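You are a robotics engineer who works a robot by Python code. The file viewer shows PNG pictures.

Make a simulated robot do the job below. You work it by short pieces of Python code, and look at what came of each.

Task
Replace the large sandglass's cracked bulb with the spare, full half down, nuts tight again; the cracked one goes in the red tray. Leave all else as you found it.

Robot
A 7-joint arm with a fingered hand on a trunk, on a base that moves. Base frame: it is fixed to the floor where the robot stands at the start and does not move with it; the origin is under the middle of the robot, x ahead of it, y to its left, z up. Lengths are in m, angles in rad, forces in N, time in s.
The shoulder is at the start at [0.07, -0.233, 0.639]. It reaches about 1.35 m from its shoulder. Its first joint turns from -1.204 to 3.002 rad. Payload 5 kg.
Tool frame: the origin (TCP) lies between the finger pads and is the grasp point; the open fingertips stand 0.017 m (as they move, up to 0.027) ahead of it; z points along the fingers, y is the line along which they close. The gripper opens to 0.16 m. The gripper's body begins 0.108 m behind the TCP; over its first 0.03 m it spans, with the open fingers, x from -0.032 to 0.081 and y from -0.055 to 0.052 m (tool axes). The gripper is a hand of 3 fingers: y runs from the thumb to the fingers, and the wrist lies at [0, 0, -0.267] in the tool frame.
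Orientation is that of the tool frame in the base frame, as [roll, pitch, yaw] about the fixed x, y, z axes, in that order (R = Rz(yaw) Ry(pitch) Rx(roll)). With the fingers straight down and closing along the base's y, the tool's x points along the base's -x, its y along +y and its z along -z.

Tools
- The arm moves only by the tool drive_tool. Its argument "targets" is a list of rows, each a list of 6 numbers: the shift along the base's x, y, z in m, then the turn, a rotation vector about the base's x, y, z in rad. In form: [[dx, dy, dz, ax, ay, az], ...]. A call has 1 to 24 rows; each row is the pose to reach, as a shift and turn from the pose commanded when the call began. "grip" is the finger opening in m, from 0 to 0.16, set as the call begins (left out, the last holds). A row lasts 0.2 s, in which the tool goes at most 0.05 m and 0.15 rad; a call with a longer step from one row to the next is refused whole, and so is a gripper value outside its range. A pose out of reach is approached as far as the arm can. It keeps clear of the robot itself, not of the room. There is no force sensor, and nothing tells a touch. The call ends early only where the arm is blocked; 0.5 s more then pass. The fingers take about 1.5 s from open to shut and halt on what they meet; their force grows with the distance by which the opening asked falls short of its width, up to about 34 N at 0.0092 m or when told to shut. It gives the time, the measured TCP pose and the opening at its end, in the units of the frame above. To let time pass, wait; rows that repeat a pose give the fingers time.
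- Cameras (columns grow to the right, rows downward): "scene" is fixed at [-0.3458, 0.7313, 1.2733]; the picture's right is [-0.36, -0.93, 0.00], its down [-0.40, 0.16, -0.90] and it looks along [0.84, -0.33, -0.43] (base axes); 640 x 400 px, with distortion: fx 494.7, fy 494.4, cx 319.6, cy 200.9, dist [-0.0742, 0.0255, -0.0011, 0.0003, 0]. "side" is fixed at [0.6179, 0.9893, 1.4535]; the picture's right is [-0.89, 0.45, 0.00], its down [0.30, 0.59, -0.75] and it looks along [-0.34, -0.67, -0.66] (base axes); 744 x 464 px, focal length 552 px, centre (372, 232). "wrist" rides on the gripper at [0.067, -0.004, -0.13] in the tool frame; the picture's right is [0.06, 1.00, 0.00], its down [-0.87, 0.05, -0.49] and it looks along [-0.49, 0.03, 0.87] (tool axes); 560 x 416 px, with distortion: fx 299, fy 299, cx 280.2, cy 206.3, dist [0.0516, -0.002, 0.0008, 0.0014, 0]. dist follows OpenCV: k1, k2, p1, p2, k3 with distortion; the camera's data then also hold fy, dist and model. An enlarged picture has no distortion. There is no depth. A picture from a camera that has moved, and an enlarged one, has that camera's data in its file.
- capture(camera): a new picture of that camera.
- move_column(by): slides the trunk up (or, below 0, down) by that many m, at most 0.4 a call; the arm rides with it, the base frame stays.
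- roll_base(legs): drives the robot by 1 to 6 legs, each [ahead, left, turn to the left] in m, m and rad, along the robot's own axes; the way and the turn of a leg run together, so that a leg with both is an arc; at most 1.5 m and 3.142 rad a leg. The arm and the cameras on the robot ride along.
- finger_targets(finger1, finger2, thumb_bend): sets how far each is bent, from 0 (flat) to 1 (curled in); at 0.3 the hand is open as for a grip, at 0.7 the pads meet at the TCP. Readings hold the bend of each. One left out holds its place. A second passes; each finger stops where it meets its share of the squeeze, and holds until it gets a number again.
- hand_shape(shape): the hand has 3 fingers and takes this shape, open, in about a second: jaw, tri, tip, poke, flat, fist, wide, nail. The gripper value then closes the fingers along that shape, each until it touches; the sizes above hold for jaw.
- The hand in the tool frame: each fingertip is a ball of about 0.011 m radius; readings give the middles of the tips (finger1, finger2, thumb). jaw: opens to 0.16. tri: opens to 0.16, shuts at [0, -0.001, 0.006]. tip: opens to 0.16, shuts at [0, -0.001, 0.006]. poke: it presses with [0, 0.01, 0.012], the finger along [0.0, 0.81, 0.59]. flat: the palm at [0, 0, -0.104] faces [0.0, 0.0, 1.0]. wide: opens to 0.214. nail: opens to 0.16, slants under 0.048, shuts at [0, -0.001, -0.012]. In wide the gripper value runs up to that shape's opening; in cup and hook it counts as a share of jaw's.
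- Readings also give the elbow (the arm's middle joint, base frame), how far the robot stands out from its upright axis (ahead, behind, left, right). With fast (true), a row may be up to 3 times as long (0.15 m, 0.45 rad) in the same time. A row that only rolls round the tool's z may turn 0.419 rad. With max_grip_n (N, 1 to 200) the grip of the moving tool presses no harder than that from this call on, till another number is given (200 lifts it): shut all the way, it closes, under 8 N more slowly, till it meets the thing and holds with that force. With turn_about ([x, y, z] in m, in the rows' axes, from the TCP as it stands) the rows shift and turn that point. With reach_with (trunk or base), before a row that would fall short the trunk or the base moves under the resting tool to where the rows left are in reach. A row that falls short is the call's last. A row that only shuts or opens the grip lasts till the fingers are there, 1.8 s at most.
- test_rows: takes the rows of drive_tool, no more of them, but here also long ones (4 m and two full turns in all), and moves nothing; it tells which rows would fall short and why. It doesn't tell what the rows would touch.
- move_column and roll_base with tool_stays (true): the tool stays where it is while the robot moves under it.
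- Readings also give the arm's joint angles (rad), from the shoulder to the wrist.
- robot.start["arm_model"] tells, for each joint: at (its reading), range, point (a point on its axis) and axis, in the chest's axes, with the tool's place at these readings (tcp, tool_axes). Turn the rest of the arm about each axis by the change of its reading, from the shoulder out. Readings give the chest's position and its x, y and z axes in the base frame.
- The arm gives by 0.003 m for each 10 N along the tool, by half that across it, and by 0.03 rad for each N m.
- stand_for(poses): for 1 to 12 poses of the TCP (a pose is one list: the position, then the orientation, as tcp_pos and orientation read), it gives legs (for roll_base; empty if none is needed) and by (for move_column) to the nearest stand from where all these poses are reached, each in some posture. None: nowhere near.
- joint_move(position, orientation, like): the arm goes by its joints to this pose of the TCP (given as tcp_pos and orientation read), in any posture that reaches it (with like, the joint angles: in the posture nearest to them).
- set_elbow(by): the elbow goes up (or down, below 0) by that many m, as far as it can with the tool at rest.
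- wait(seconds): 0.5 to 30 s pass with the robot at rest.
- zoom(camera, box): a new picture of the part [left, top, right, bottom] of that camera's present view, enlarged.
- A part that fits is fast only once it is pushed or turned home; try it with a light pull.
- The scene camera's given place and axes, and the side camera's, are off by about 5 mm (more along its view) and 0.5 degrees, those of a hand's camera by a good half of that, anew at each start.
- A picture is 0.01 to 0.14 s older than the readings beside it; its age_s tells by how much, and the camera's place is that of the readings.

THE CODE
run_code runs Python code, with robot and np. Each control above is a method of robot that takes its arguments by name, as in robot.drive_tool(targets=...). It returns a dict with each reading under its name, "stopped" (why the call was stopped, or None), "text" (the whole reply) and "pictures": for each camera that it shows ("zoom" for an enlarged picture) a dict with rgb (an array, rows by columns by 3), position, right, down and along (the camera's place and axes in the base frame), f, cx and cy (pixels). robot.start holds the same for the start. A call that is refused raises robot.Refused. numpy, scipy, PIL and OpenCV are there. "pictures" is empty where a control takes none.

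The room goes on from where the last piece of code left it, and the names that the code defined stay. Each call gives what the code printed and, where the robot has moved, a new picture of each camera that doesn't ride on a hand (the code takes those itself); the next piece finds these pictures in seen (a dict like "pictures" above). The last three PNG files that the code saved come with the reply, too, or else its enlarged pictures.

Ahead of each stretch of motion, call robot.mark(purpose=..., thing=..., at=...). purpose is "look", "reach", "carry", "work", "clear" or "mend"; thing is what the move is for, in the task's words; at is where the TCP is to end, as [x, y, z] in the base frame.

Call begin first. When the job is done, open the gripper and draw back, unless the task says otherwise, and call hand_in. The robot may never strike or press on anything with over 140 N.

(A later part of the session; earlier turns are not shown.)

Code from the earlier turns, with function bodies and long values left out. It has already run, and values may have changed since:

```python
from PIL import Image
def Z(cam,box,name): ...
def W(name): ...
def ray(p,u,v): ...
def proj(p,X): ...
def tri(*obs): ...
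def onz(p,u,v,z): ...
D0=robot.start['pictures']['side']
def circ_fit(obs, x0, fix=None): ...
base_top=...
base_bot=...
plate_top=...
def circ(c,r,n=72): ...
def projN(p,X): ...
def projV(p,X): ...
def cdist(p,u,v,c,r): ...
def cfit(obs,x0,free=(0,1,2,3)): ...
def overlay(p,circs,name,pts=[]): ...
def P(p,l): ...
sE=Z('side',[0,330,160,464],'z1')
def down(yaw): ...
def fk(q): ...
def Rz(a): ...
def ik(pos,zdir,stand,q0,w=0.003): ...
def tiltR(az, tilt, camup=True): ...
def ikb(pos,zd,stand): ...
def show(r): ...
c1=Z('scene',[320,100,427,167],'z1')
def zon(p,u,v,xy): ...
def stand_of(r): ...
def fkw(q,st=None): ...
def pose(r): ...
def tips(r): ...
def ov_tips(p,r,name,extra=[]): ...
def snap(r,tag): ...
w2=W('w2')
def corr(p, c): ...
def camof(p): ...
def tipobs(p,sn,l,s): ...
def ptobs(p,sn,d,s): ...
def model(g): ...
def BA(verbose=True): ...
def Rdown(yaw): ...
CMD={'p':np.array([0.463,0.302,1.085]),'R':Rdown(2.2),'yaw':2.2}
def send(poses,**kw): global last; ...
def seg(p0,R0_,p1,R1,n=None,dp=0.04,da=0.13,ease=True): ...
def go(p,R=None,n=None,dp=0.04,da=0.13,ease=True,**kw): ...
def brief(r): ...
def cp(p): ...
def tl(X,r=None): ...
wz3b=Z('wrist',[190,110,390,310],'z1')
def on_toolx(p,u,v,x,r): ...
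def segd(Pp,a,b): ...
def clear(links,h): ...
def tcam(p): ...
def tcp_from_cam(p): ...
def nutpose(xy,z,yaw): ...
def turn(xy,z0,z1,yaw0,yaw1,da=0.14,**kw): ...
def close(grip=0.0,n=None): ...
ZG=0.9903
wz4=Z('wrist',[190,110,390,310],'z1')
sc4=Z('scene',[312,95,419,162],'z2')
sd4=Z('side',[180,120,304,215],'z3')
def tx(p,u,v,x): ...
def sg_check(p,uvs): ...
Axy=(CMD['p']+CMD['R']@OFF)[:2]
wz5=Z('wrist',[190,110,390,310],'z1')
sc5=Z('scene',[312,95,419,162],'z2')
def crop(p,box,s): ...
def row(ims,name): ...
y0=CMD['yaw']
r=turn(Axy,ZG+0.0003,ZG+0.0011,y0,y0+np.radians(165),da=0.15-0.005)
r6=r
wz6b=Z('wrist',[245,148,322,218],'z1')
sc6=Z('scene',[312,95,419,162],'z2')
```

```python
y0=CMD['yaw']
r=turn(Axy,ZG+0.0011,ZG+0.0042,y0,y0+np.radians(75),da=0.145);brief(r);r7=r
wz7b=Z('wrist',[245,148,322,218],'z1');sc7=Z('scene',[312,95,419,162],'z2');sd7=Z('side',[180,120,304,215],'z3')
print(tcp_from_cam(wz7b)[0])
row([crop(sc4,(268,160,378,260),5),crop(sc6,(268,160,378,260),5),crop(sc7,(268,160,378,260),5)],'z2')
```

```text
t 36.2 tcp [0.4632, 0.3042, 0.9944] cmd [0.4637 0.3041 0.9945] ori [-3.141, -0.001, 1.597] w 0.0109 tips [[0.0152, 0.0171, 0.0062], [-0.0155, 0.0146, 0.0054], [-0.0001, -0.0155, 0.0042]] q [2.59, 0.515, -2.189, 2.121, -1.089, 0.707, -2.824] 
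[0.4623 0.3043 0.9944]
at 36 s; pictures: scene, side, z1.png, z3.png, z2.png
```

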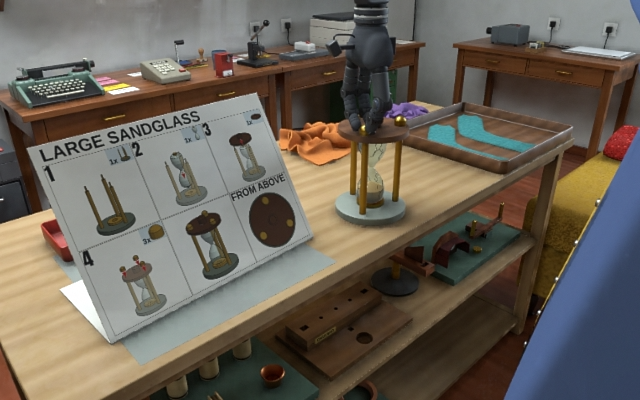

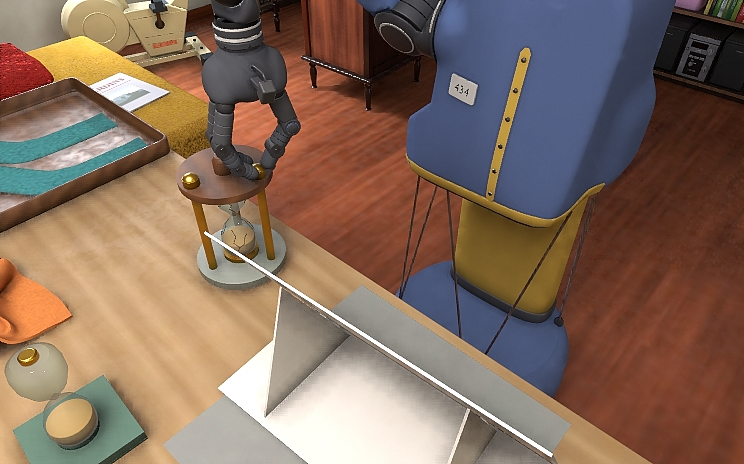

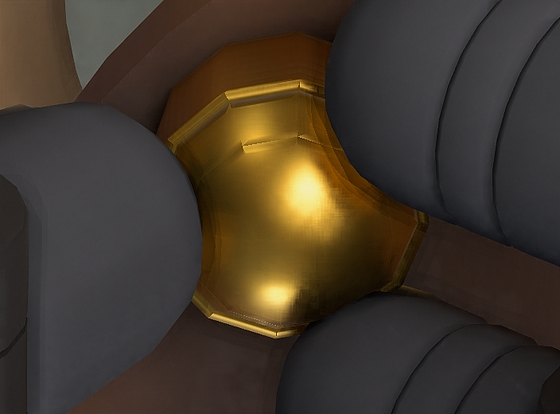

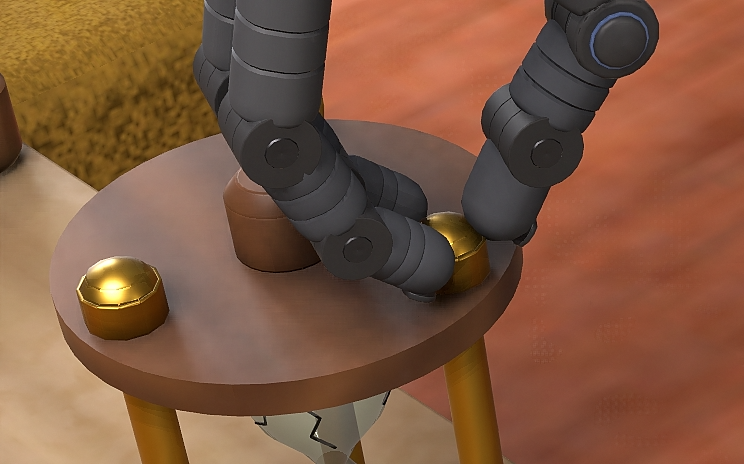

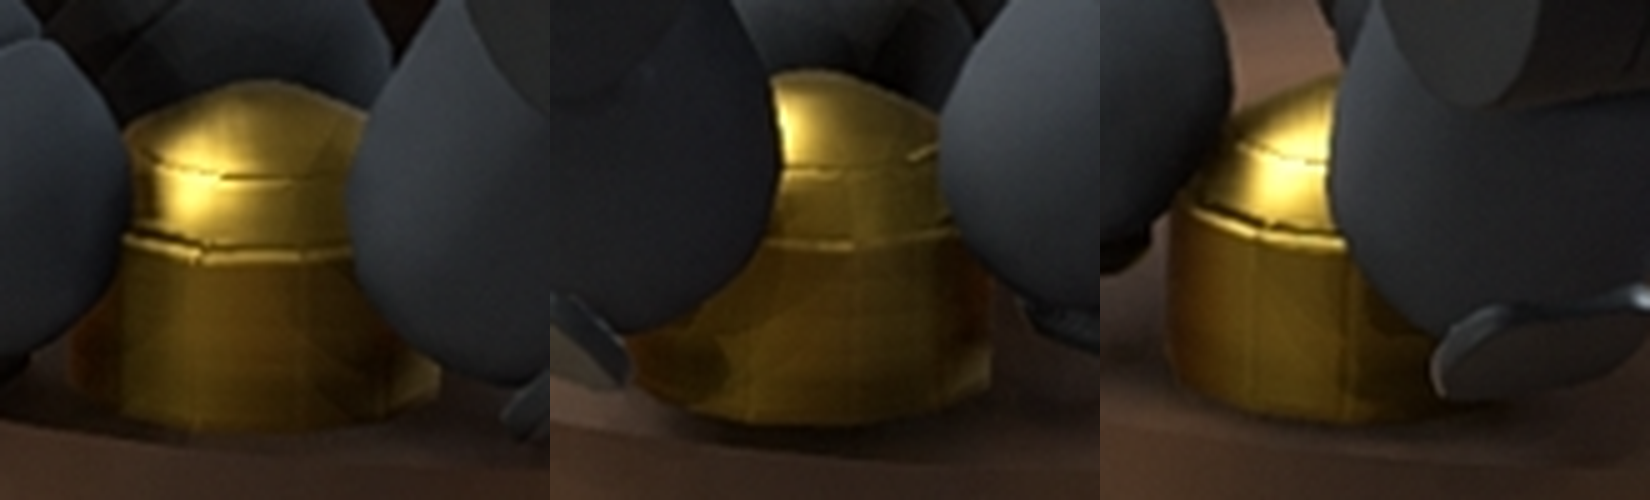

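```python
def links_at(yf,yt,yc=.004):
    return [(np.array([yf-yc,s*.015,0]),np.array([yf-yc+.017,s*.015,.0185])) for s in(1,-1)]+[(np.array([-yt-yc,0,.0015]),np.array([-yt-yc-.014,0,.023]))]
for h in (.0135,.0175,.022,.028): print(h,clear(links_at(.0235,.0235),h)[:19])
def rewind(xy,z0,z1,yaw0,yaw1,lift=0.012,grip=0.024,xy1=None):
    xy1=xy if xy1 is None else xy1
    n=int(np.ceil(abs(yaw1-yaw0)/0.40))+1
    w=np.ones(n);w[0]=w[-1]=0.5;s=np.cumsum(w)/w.sum()
    zt_=max(z0,z1)+lift
    ps=[nutpose(xy,z0,yaw0),nutpose(xy,z0+.001,yaw0),nutpose(xy,z0+lift*.6,yaw0)]
    ps+=[nutpose(xy+(xy1-xy)*k,zt_,yaw0+(yaw1-yaw0)*k) for k in s]
    ps+=[nutpose(xy1,z1+(zt_-z1)*k,yaw1) for k in (.6,.2,0)]
    r=send(ps,grip=grip,fast=True);CMD['yaw']=yaw1;return r
OFF=np.array([0.0,0.004,0]);Axy=np.array([0.4675,0.3042])
robot.mark(purpose='work',thing='first nut: regrip and unscrew',at=[*Axy,ZG])
y0=CMD['yaw']
r=rewind(Axy,CMD['p'][2],ZG,y0,2.12);brief(r)
wz8=Z('wrist',[245,148,322,218],'z1');sc8=Z('scene',[312,95,419,162],'z2')
print(tcp_from_cam(wz8)[0])
```

```text
0.0135 [ 3.8 -0.1 -2.2 -2.1 -0.4  2.9  7.1 11.2 14.8 18.9 23.2 26.9 22.  16.7
 11.2  5.9  1.5 -1.5 -2.6]
0.0175 [ 6.2  2.5  0.5  0.4  1.5  4.   7.4 11.2 14.9 19.  23.2 26.8 22.  17.
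 11.9  7.1  3.2  0.5 -0.4]
0.022 [ 9.   5.5  3.5  3.2  3.7  5.5  8.2 11.3 14.9 19.  23.2 27.  22.2 17.5
 12.9  8.6  5.1  2.9  2.1]
0.028 [12.8  9.5  7.5  7.   7.   7.9  9.9 12.7 16.2 20.1 24.2 28.1 23.5 18.9
 14.7 10.9  7.9  6.1  5.4]
t 42.0 tcp [0.465, 0.3034, 0.9896] cmd [0.4641 0.3021 0.9903] ori [-3.138, -0.001, 2.119] w 0.023 tips [[0.0153, 0.0231, 0.0064], [-0.0148, 0.0232, 0.0071], [0.0004, -0.0242, 0.0046]] q [2.463, 0.576, -2.018, 2.114, -1.26, 0.663, 2.906] 
[0.4637 0.3021 0.9901]
at 42 s; pictures: scene, side, z1.png, z2.png
```

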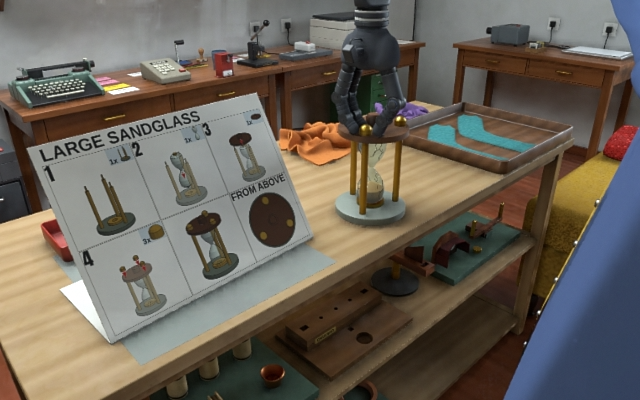

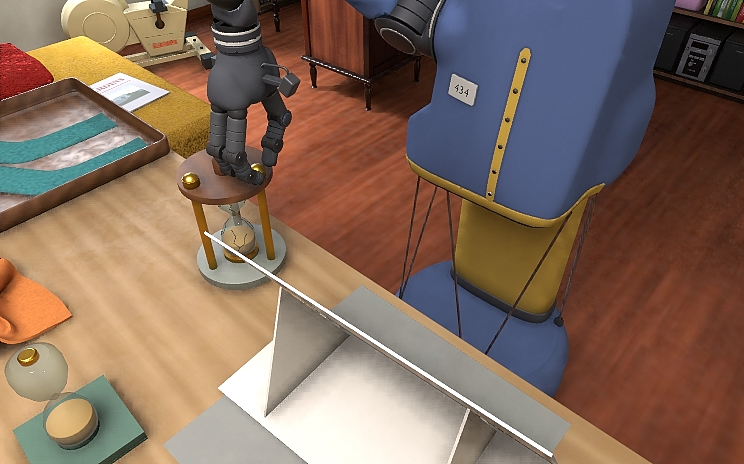

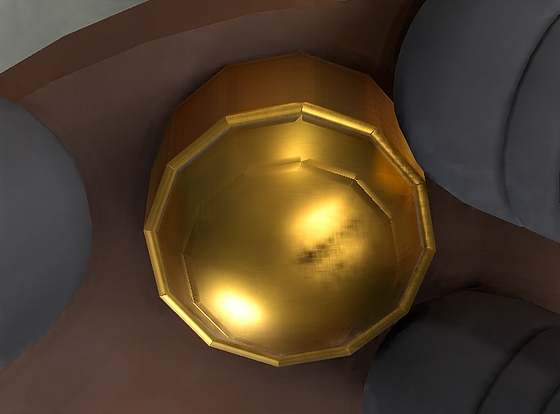

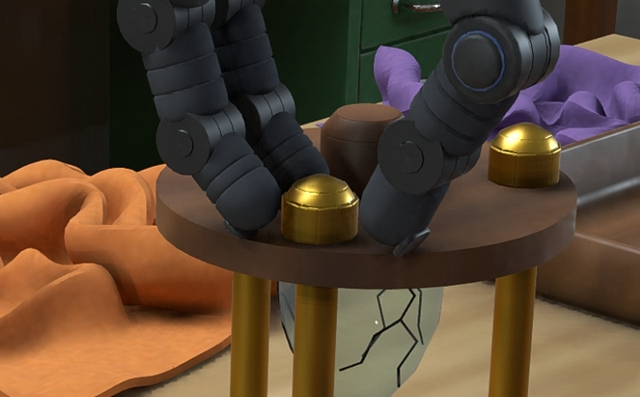

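```python
def stroke(xy,zs,yaw0,yaw1,da=0.28,**kw):
    """zs: list of (fraction,z)"""
    n=int(np.ceil(abs(yaw1-yaw0)/da))+1
    w=np.ones(n);w[0]=w[-1]=0.5;s=np.cumsum(w)/w.sum()
    f,z=zip(*zs)
    r=send([nutpose(xy,np.interp(k,f,z),yaw0+(yaw1-yaw0)*k) for k in s],fast=True,**kw);CMD['yaw']=yaw1;return r
r=close(0.0,15);brief(r)
wz9=Z('wrist',[245,148,322,218],'z1')
r=stroke(Axy,[(0,ZG),(.65,ZG+.001),(1,ZG+.0035)],2.12,2.12+np.radians(330));brief(r)
wz10=Z('wrist',[245,148,322,218],'z3');sc10=Z('scene',[312,95,419,162],'z2');sd10=Z('side',[180,120,304,215],'z4')
print(tcp_from_cam(wz10)[0])
row([crop(sc4,(268,150,378,260),5),crop(sc8,(268,150,378,260),5),crop(sc10,(268,150,378,260),5)],'z2')
row([Image.fromarray(wz9['rgb']),Image.fromarray(wz10['rgb'])],'z3')
```

```text
t 43.3 tcp [0.4652, 0.3036, 0.9895] cmd [0.4641 0.3021 0.9903] ori [-3.138, 0.0, 2.121] w 0.0117 tips [[0.0143, 0.018, 0.0062], [-0.0151, 0.0166, 0.0062], [-0.0004, -0.0166, 0.0042]] q [2.463, 0.576, -2.018, 2.114, -1.26, 0.663, 2.906] 
t 48.3 tcp [0.4628, 0.3041, 0.9928] cmd [0.4635 0.3041 0.9938] ori [3.141, -0.002, 1.598] w 0.0113 tips [[0.0143, 0.018, 0.0062], [-0.0144, 0.0161, 0.006], [-0.0004, -0.0166, 0.0042]] q [2.576, 0.524, -2.171, 2.126, -1.103, 0.698, -2.822] 
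[0.4621 0.3047 0.9918]
at 48 s; pictures: scene, side, z4.png, z2.png, z3.png
```

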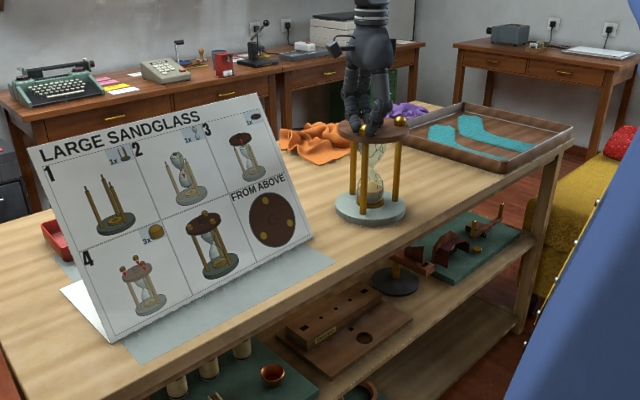

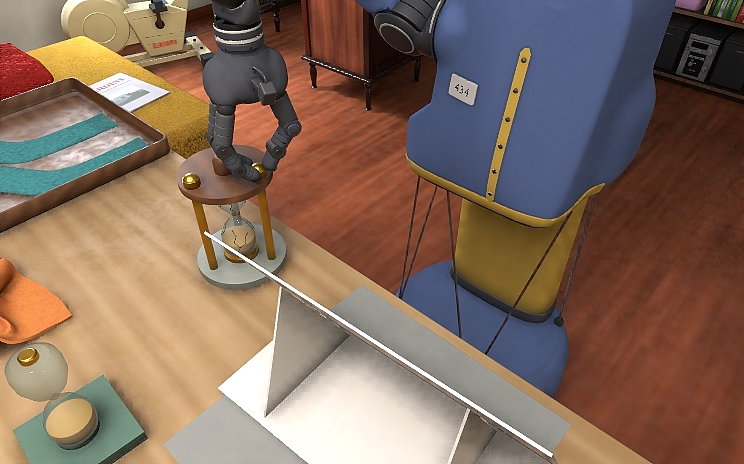

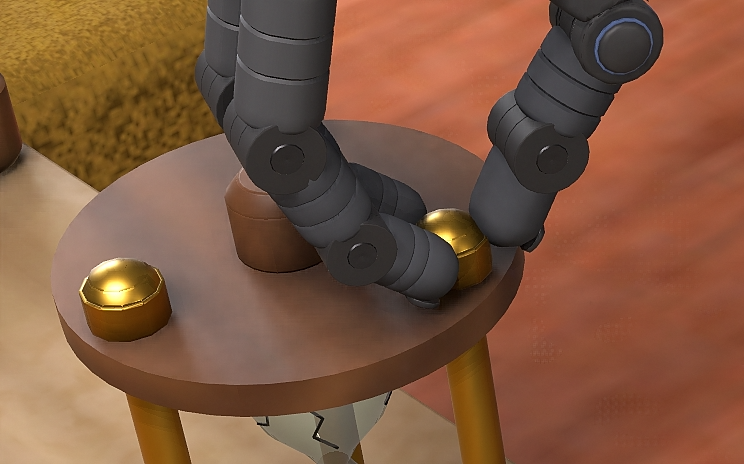

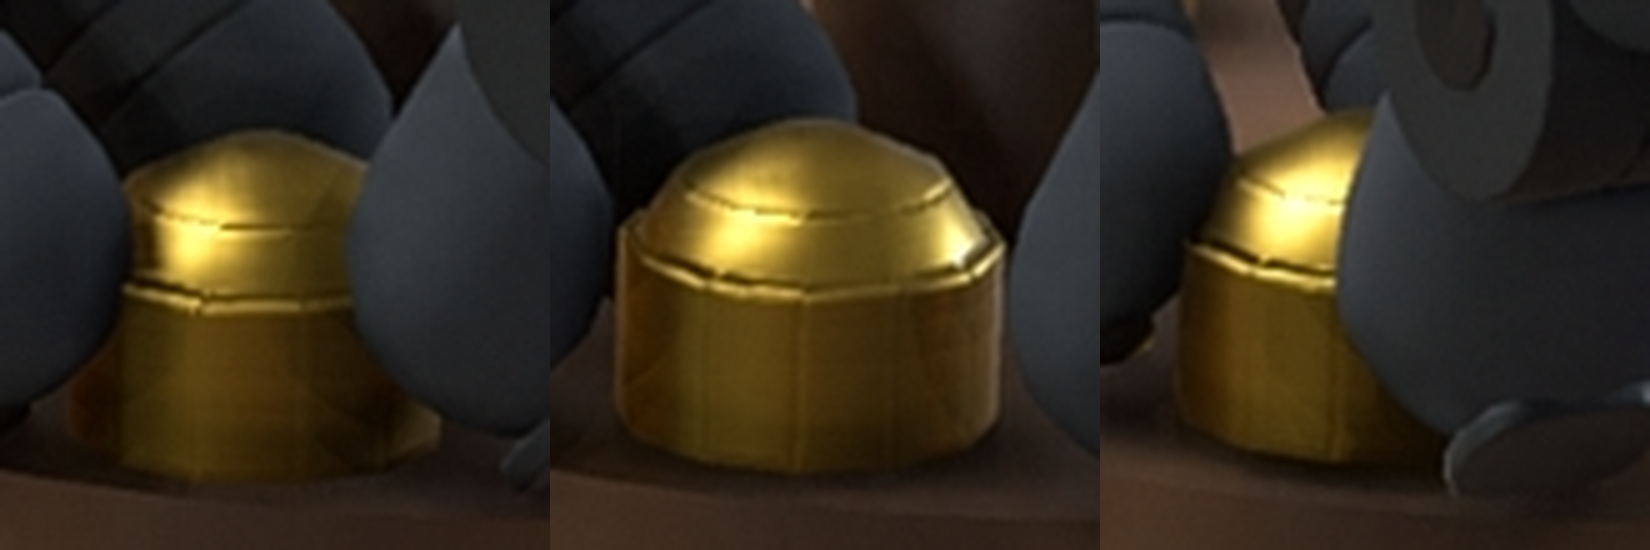

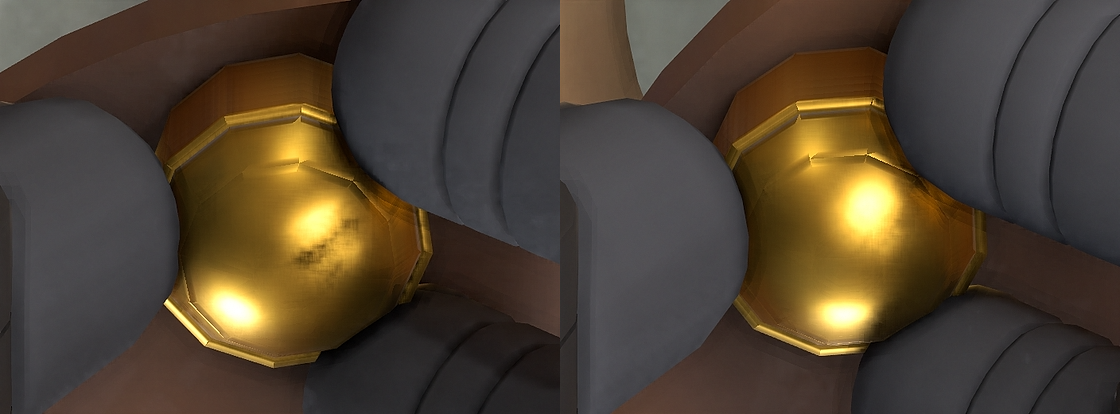

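```python
def cycle(xy,zg,yaw0,span=np.radians(330),n=15,draw=.0025):
    r=rewind(xy,CMD['p'][2],zg,CMD['yaw'],yaw0)
    global wzo,sco
    wzo=robot.zoom(camera='wrist',box=[245,148,322,218])['pictures']['zoom'];sco=robot.zoom(camera='scene',box=[312,95,419,162])['pictures']['zoom']
    r=close(0.0,n)
    r=stroke(xy,[(0,zg),(.65,zg+.0007),(1,zg+.001+draw)],yaw0,yaw0+span);brief(r);return r
r=cycle(Axy,ZG+.0005,2.12)
wz11=Z('wrist',[245,148,322,218],'z3');sc11=Z('scene',[312,95,419,162],'z2');sd11=Z('side',[180,120,304,215],'z4')
print(tcp_from_cam(wz11)[0])
row([crop(sc8,(268,150,378,260),5),crop(sco,(268,150,378,260),5),crop(sc11,(268,150,378,260),5)],'z2')
row([Image.fromarray(wzo['rgb']),Image.fromarray(wz11['rgb'])],'z3')
```

```text
t 60.5 tcp [0.4636, 0.3042, 0.9933] cmd [0.4635 0.3041 0.9943] ori [-3.137, -0.002, 1.595] w 0.0126 tips [[0.0144, 0.0172, 0.0058], [-0.0154, 0.0158, 0.0061], [0.0, -0.0162, 0.0043]] q [2.573, 0.525, -2.164, 2.122, -1.11, 0.702, -2.822] 
[0.4634 0.3044 0.9924]
at 60 s; pictures: scene, side, z4.png, z2.png, z3.png
```

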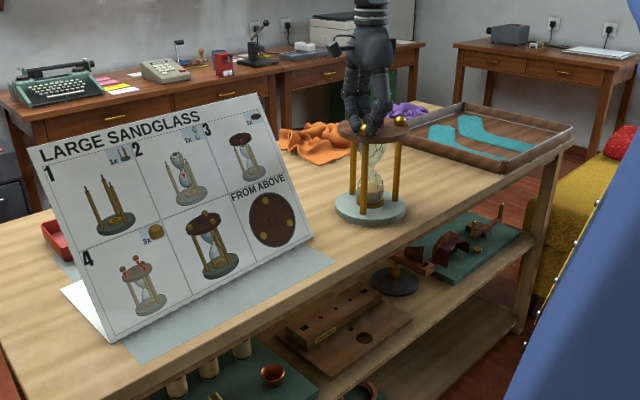

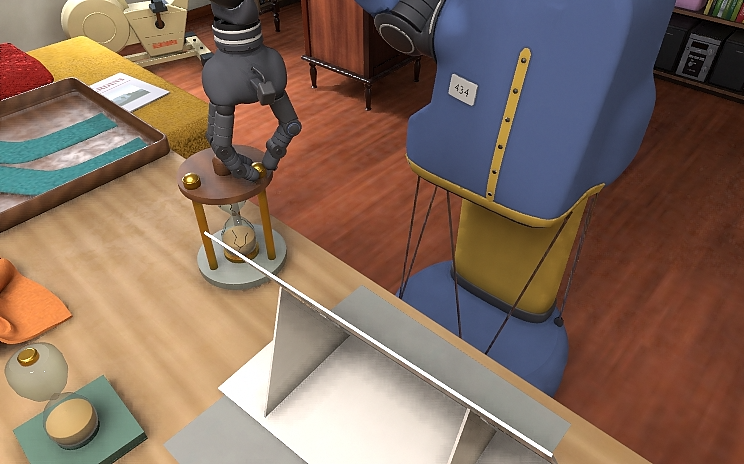

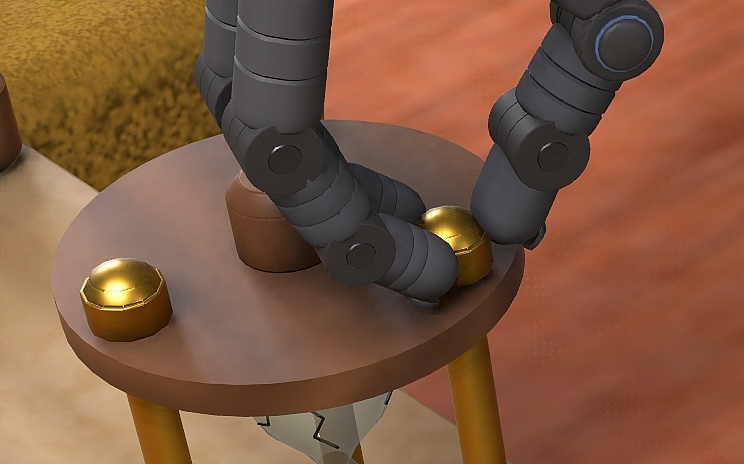

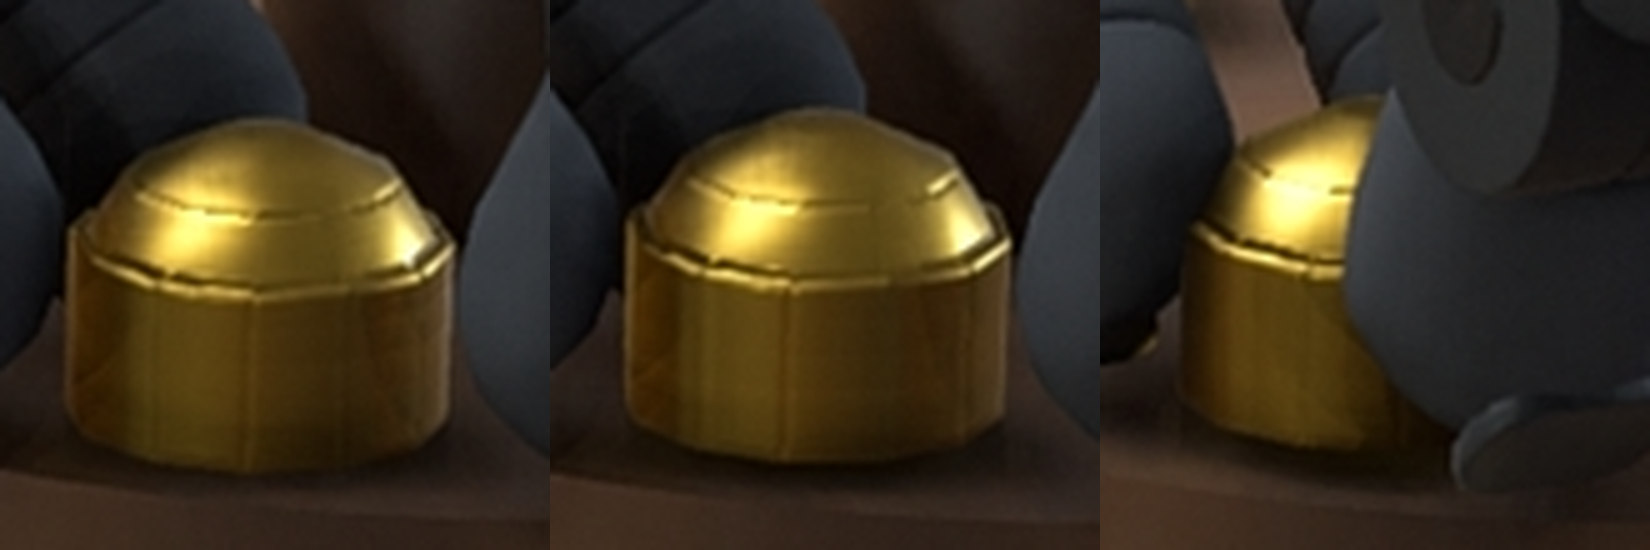

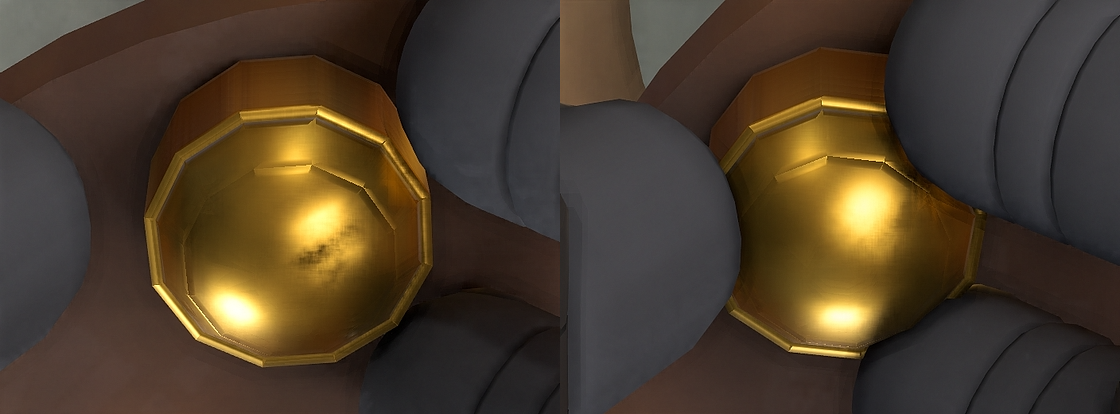

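```python
scp=sco
r=cycle(Axy,ZG+.001,2.12,draw=.003)
wz11=Z('wrist',[245,148,322,218],'z3');sc11=Z('scene',[312,95,419,162],'z2');sd11=Z('side',[180,120,304,215],'z4')
print(tcp_from_cam(wz11)[0])
row([crop(scp,(268,140,378,260),5),crop(sco,(268,140,378,260),5),crop(sc11,(268,140,378,260),5)],'z2')
row([Image.fromarray(wzo['rgb']),Image.fromarray(wz11['rgb'])],'z3')
```

```text
t 72.4 tcp [0.4637, 0.3044, 0.9933] cmd [0.4635 0.3041 0.9953] ori [-3.137, -0.002, 1.593] w 0.0122 tips [[0.0145, 0.0175, 0.0057], [-0.0146, 0.0164, 0.0062], [-0.0003, -0.0173, 0.0035]] q [2.569, 0.527, -2.159, 2.121, -1.117, 0.702, -2.824] 
[0.4631 0.3049 0.9924]
at 72 s; pictures: scene, side, z4.png, z2.png, z3.png
```

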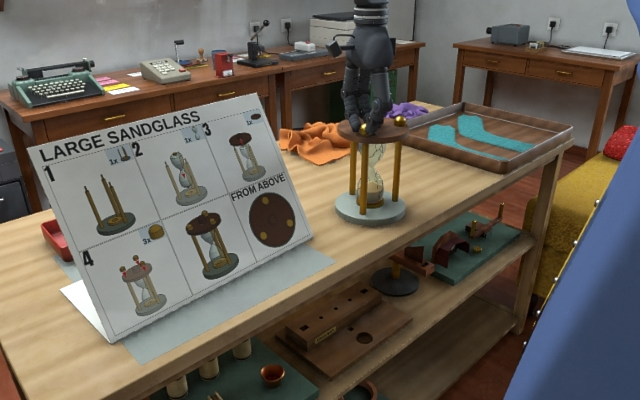

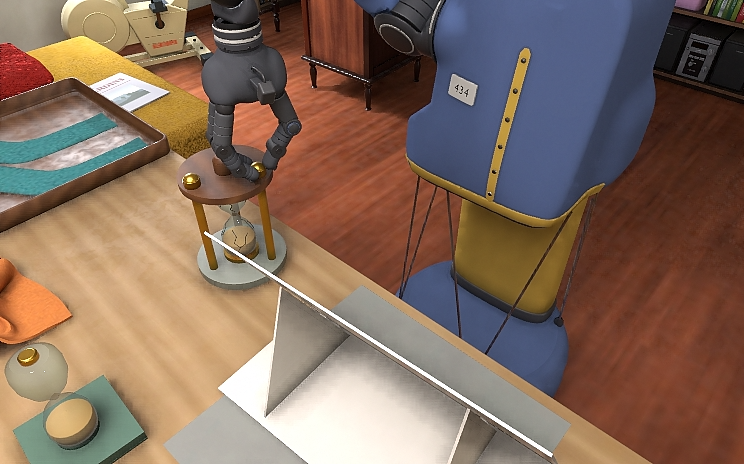

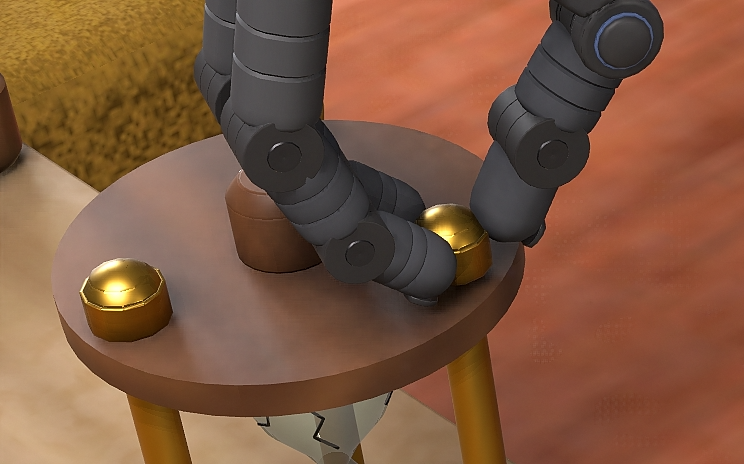

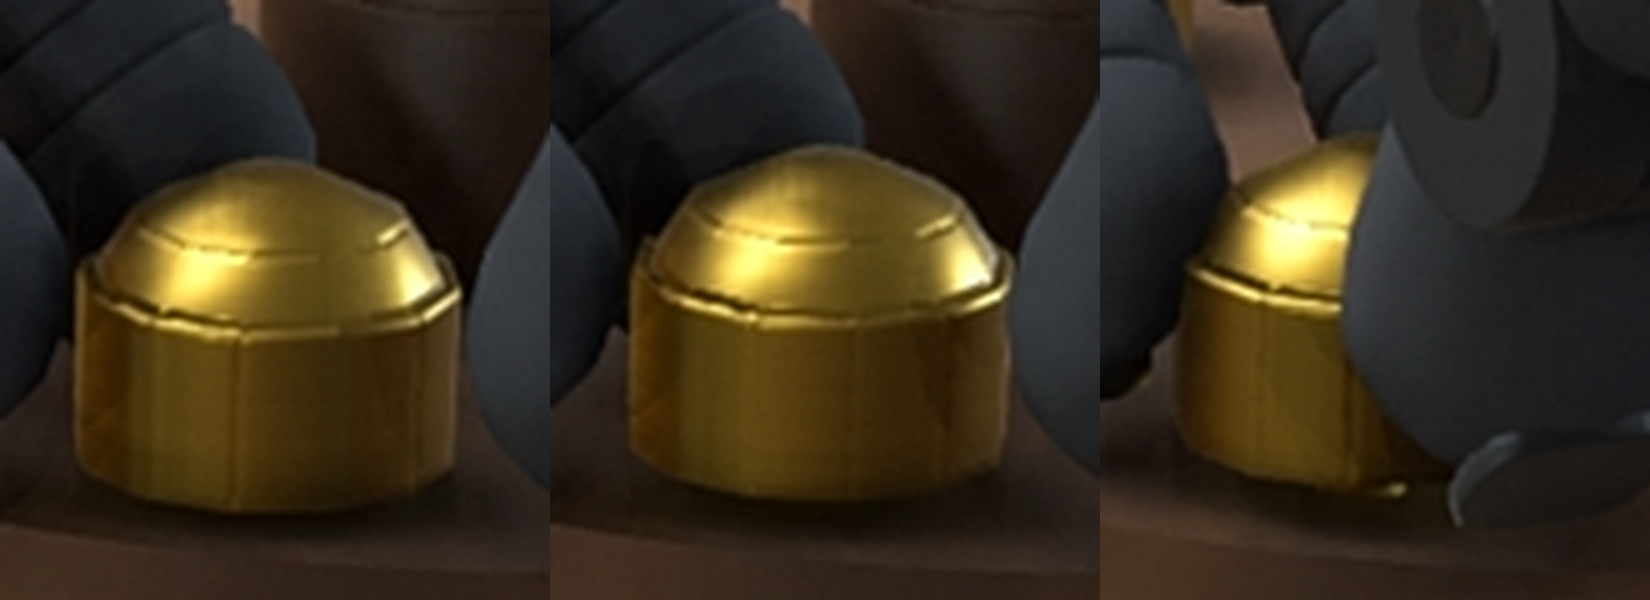

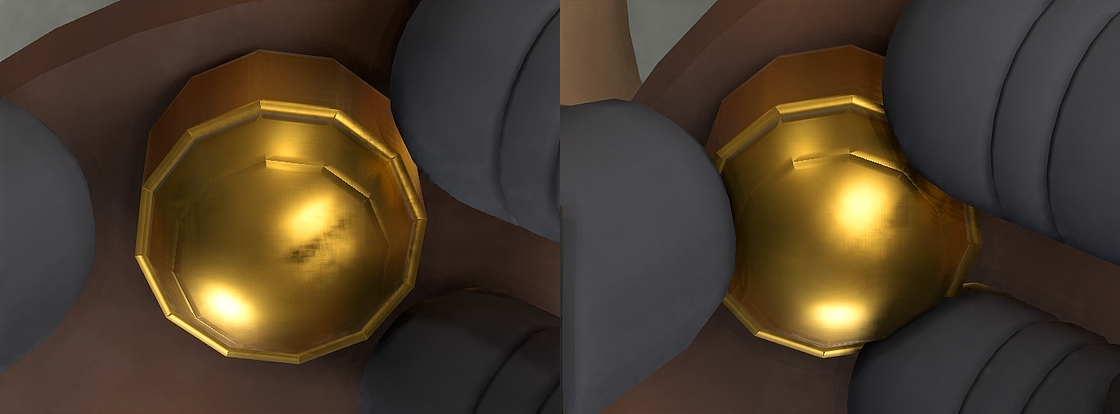

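```python
def apex_side(p,X):
    # topmost brass pixel near the projection of X (nut apex)
    u,v=proj(cp(p),X);u=int(u);v=int(v)
    a=p['rgb'][max(v-40,0):v+25,u-8:u+9].astype(float);g=(a[...,1]-a[...,2])/(a[...,1]+a[...,2]+20);g=g.mean(1)
    i=np.argmax(g>0.33);return max(v-40,0)+i,np.round(g[max(i-2,0):i+3],2)
Xa=np.array([*Axy,.9935])
for p in (sd4,sd7,sd10,sd11): print(apex_side(p,Xa))
prev=apex_side(sd11,Xa)[0];k=4
while k<6:
    scp=sco
    r=cycle(Axy,ZG+.001+.0008*(k-3),2.12,draw=.003);k+=1
    sd11=Z('side',[180,120,304,215],'z4');a=apex_side(sd11,Xa);print(k,a,tcp_from_cam(robot.capture(camera='wrist')['pictures']['wrist'])[0])
    if prev-a[0]>5:break
    prev=a[0]
wz11=Z('wrist',[245,148,322,218],'z3');sc11=Z('scene',[312,95,419,162],'z2')
row([crop(scp,(268,130,378,260),5),crop(sco,(268,130,378,260),5),crop(sc11,(268,130,378,260),5)],'z2')
row([Image.fromarray(wzo['rgb']),Image.fromarray(wz11['rgb'])],'z3')
```

```text
(np.int64(225), array([0.29, 0.33, 0.36, 0.37, 0.4 ]))
(np.int64(221), array([0.3 , 0.31, 0.34, 0.35, 0.38]))
(np.int64(219), array([0.28, 0.32, 0.35, 0.36, 0.42]))
(np.int64(215), array([0.29, 0.33, 0.36, 0.39, 0.42]))
t 84.4 tcp [0.4637, 0.3035, 0.9958] cmd [0.4635 0.3041 0.9961] ori [-3.139, -0.001, 1.598] w 0.0154 tips [[0.015, 0.0156, 0.0058], [-0.0153, 0.0171, 0.0063], [-0.0005, -0.018, 0.0039]] q [2.567, 0.529, -2.152, 2.119, -1.126, 0.703, -2.833] 
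5 (np.int64(197), array([0.28, 0.31, 0.34, 0.36, 0.39])) [0.4639 0.3039 0.9954]
at 84 s; pictures: scene, side, z4.png, z2.png, z3.png
```

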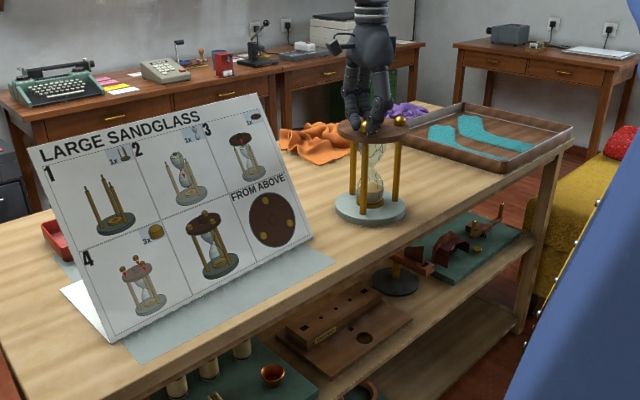

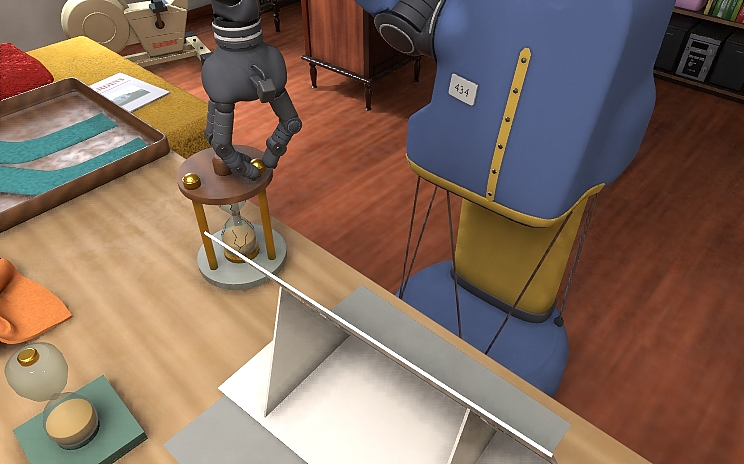

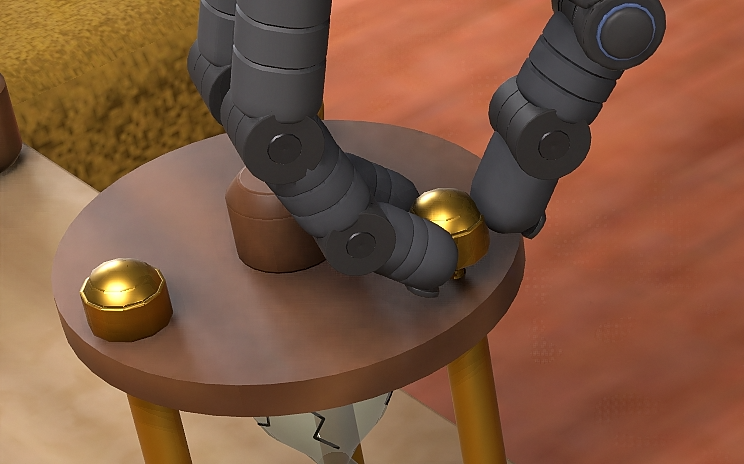

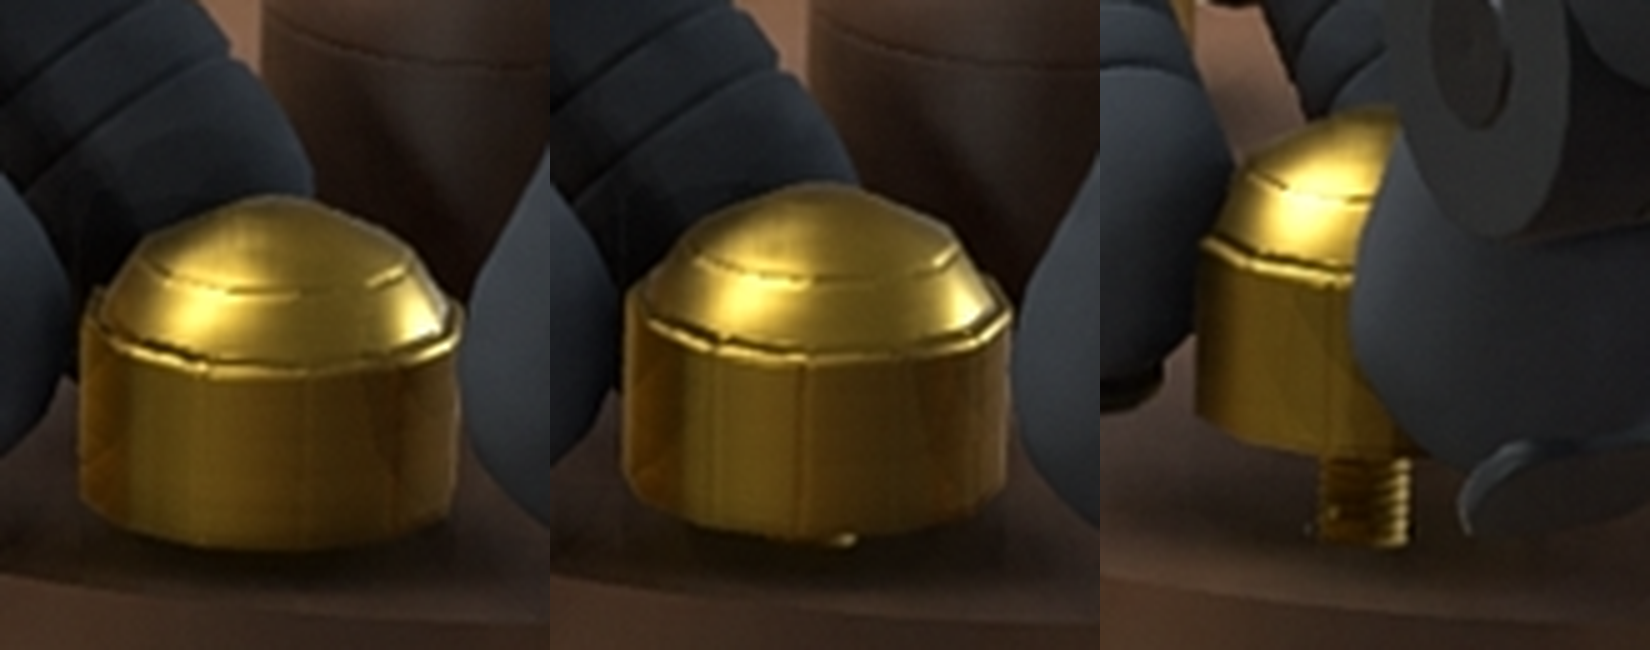

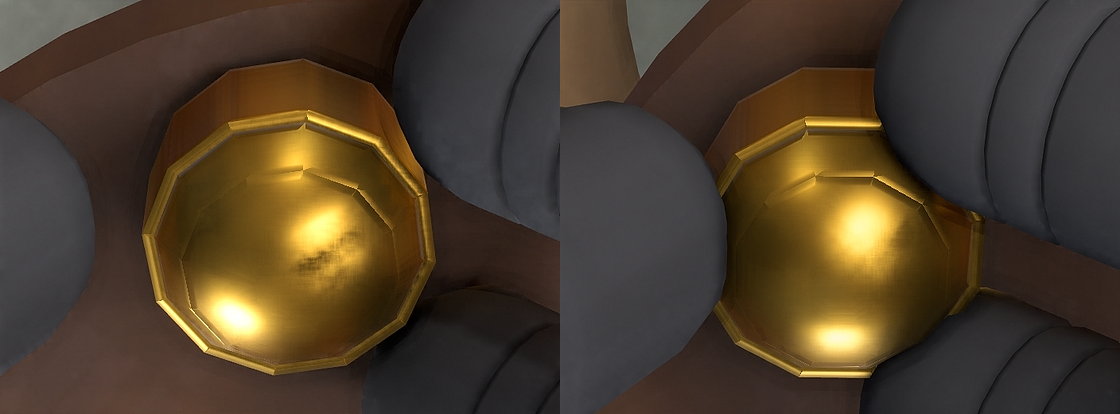

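```python
def CP(obs): return [(cp(p),u,v) for p,u,v in obs]
print('base top',cfit(CP(base_top),[.508,.265,.803,.075]))
print('base bot',cfit(CP(base_bot),[.508,.265,.787,.075]))
print('plate top',cfit(CP(plate_top[:14]),[.508,.265,.972,.0715],(0,1,3)))
# nut rim in hand: 12-gon vertices in wrist zoom
def rimfit(p,pts,r=.0124):
    q=tcam(p);return cfit([(q,u,v) for u,v in pts],[0,.004,.005,r],(0,1,2))
print('held',rimfit(wz11,[(805-560,117),(736-560,153),(736-560,341),(801-560,378),(872-560,377),(978-560,284),(984-560,220)]))
print('open, before',rimfit(wzo,[(306,111),(230,114),(168,162),(142,233),(156,301),(207,351),(274,376),(346,365),(406,323),(436,260),(427,191),(378,135)]))
print('stroke2 open',rimfit(wz8,[(303,102),(228,115),(168,164),(144,231),(159,296),(209,346),(278,367),(350,356),(409,311),(437,248),(425,181),(376,127)]))
zt=.787
print('cloth',[onz(cp(D0),u,v,zt) for u,v in [(72,314),(15,343),(5,260),(50,290)]],[onz(cp(w2),u,v,zt) for u,v in [(415,233),(385,290),(377,345)]])
print('brown tray',[onz(cp(w2),u,v,zt+.03) for u,v in [(175,304),(352,342)]])
print('table edge',[onz(cp(w2),u,v,zt) for u,v in [(230,0),(172,295)]])
```

```text
base top (array([0.5078, 0.2636, 0.7982, 0.0763]), array([-1.2,  0.3,  4.2,  2.8, -0.4, -2.5, -2.5,  0.6,  1.4, -0.9,  1.7,
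       -3.6,  7.4,  4.8,  2.6, -1.2, -4.3, -0.1,  5.7, -2. ]))
base bot (array([0.5082, 0.2649, 0.7834, 0.0751]), array([ 1.8, -0.4, -1.9, -2.9,  0.4,  2. ,  3. ,  1.2, -2.5, -0.3]))
plate top (array([0.5075, 0.2652, 0.972 , 0.0716]), array([ 1.6,  0.1, -0.5, -0.8, -0.4,  0.4,  0.4,  0.5, -2.8, -0.9,  1. ,
        1.7, -0.9, -0.6]))
held (array([0.0008, 0.0026, 0.0023, 0.0124]), array([-1.3,  0.6,  1.9, -2.2, -0.7,  2.6, -0.2]))
open, before (array([0.0014, 0.0035, 0.0023, 0.0124]), array([ 1.5, -5.9, -2.5,  0.8,  0.4,  2.1, -1.6, -0.6,  0. ,  0.1, -0.1,
        0.5]))
stroke2 open (array([0.0014, 0.0036, 0.0037, 0.0124]), array([-1.1, -0.7,  0.8,  0.6, -0.2, -0.2, -0.2, -0.6,  0.8, -0.2,  0.4,
        0.3]))
cloth [array([0.7861, 0.2709, 0.787 ]), array([0.8669, 0.2936, 0.787 ]), array([0.8803, 0.0876, 0.787 ]), array([0.8142, 0.1996, 0.787 ])] [array([0.7865, 0.274 , 0.787 ]), array([0.8489, 0.1536, 0.787 ]), array([0.9583, 0.035 , 0.787 ])]
brown tray [array([ 0.5467, -0.1022,  0.817 ]), array([0.876, 0.031, 0.817])]
table edge [array([0.3543, 0.3423, 0.787 ]), array([ 0.5392, -0.1188,  0.787 ])]
at 84 s; pictures: none, as the robot has not moved
```

```python
from scipy.interpolate import PchipInterpolator
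def path(wps,dp=0.04,da=0.28,slow_end=3,slow_start=2,Rf=None):
    """wps: rows [x,y,z,angles...]; Rf maps the angles to a rotation. Returns poses"""
    Rf=Rf or (lambda a:Rdown(a[0]))
    Wp=np.array(wps,float)
    c=np.maximum(np.linalg.norm(np.diff(Wp[:,:3],axis=0),axis=1)/dp,np.linalg.norm(np.diff(Wp[:,3:],axis=0),axis=1)/da)
    f=PchipInterpolator(np.r_[0,np.cumsum(np.maximum(c,1e-3))],Wp)
    D=f(np.linspace(0,f.x[-1],600))
    cc=np.r_[0,np.cumsum(np.maximum(np.linalg.norm(np.diff(D[:,:3],axis=0),axis=1)/dp,np.linalg.norm(np.diff(D[:,3:],axis=0),axis=1)/da))]
    L=cc[-1];n=1
    while True:
        i=np.arange(n);w=np.minimum(1,np.minimum((i+1)/(slow_start+1),(n-i)/(slow_end+1)))
        if w.sum()>=L:break
        n+=1
    s=np.cumsum(w)/w.sum()*L
    Q=np.array([np.interp(s,cc,D[:,j]) for j in range(D.shape[1])]).T
    return [(q[:3],Rf(q[3:])) for q in Q]
def here(): return [*CMD['p'],CMD['yaw']]
def npw(xy,z,yaw): return [*nutpose(xy,z,yaw)[0],yaw]
def follow(wps,dp=0.04,da=0.28,slow_end=3,slow_start=2,**kw):
    r=send(path([here()]+wps,dp,da,slow_end,slow_start),fast=True,**kw);CMD['yaw']=wps[-1][3];return r
NS={'A':np.array([0.69,0.335]),'B':np.array([0.712,0.255]),'C':np.array([0.722,0.175])}
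YS=2*np.pi-1.25   # set-down yaw
y0=CMD['yaw'];print(y0)
robot.mark(purpose='carry',thing='first nut',at=[*NS['A'],0.803])
p=CMD['p']
r=follow([[p[0],p[1],1.02,y0],[p[0]+.03,p[1]+.005,1.045,y0-.4],[0.64,0.33,1.035,y0-1.7],npw(NS['A'],0.95,YS+.4),npw(NS['A'],0.83,YS)],slow_start=3);brief(r);r12=r
w12=W('w12');wz12=Z('wrist',[245,148,322,218],'z3');sd12=Z('side',[60,270,184,365],'z2')
print(tcp_from_cam(w12)[0])
```

```text
7.879586531581287
t 88.7 tcp [0.694, 0.3379, 0.8304] cmd [0.6938 0.3363 0.83  ] ori [3.136, 0.0, -1.251] w 0.0154 tips [[0.015, 0.0156, 0.0058], [-0.0161, 0.0167, 0.0051], [-0.0005, -0.018, 0.0039]] q [2.128, 0.504, -2.15, 1.651, -1.244, 0.456, -0.4] 
[0.6936 0.3365 0.8301]
at 89 s; pictures: scene, side, w12.png, z3.png, z2.png
```

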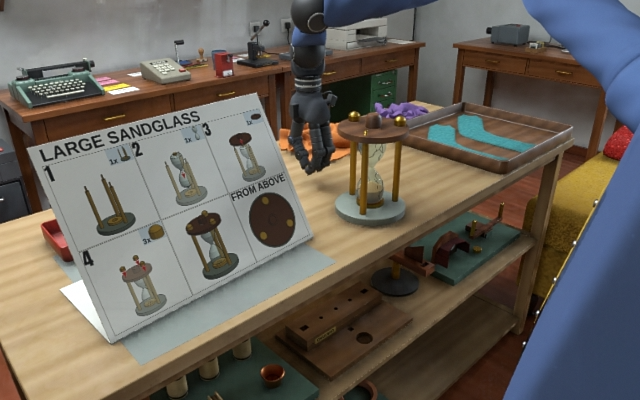

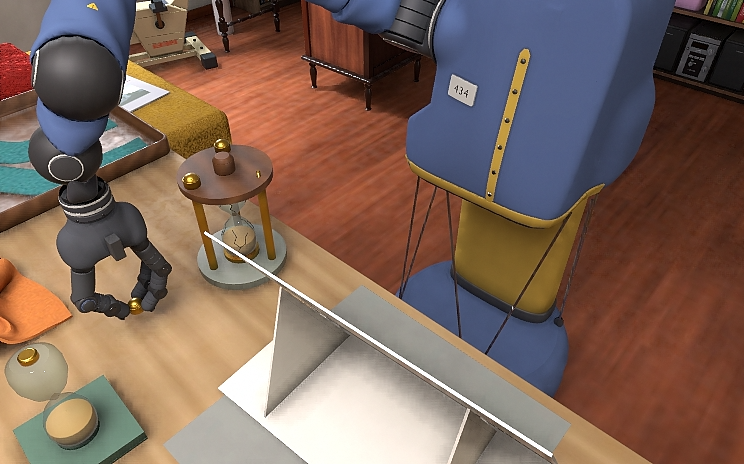

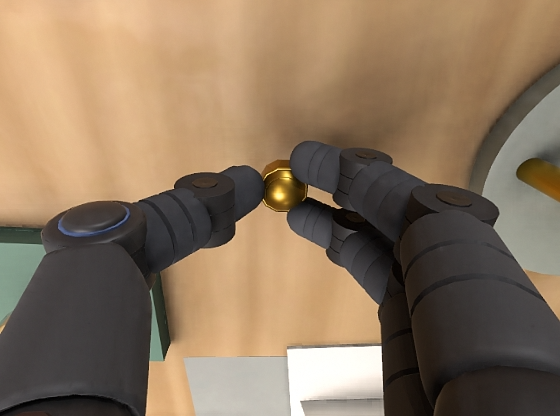

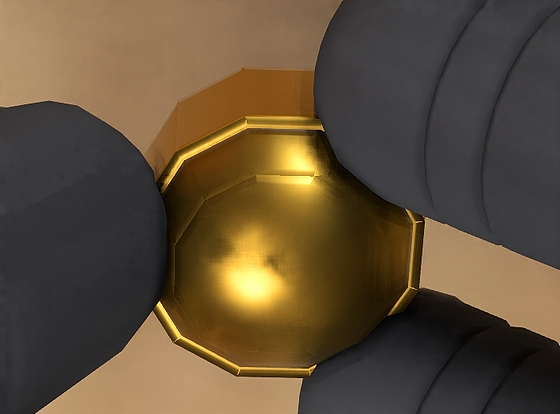

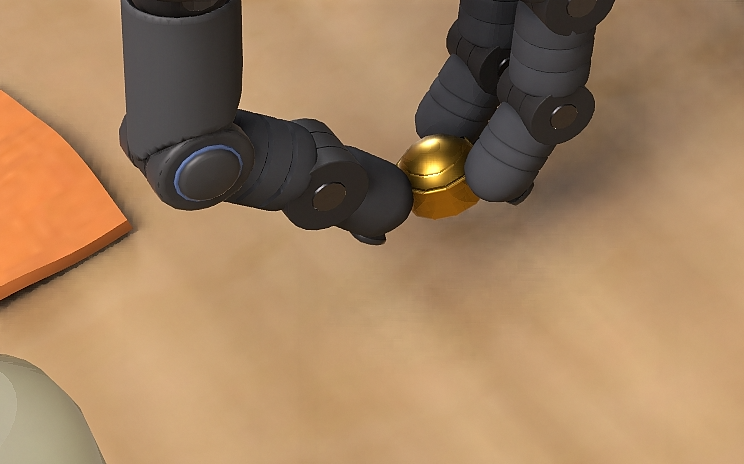

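```python
wq=Z('wrist',[130,320,320,410],'z1');sq=Z('side',[130,370,254,464],'z2');sq2=Z('scene',[280,120,387,187],'z3')
print(tri((cp(w12),184,357),(cp(D0),165,443)))
print(tri((cp(w12),164,360),(cp(sE),499,352)))
```

```text
(array([0.6997, 0.552 , 0.7819]), [0.0022, 0.0022])
(array([0.7174, 0.5353, 0.7988]), [0.0009, 0.0009])
at 89 s; pictures: z1.png, z2.png, z3.png
```

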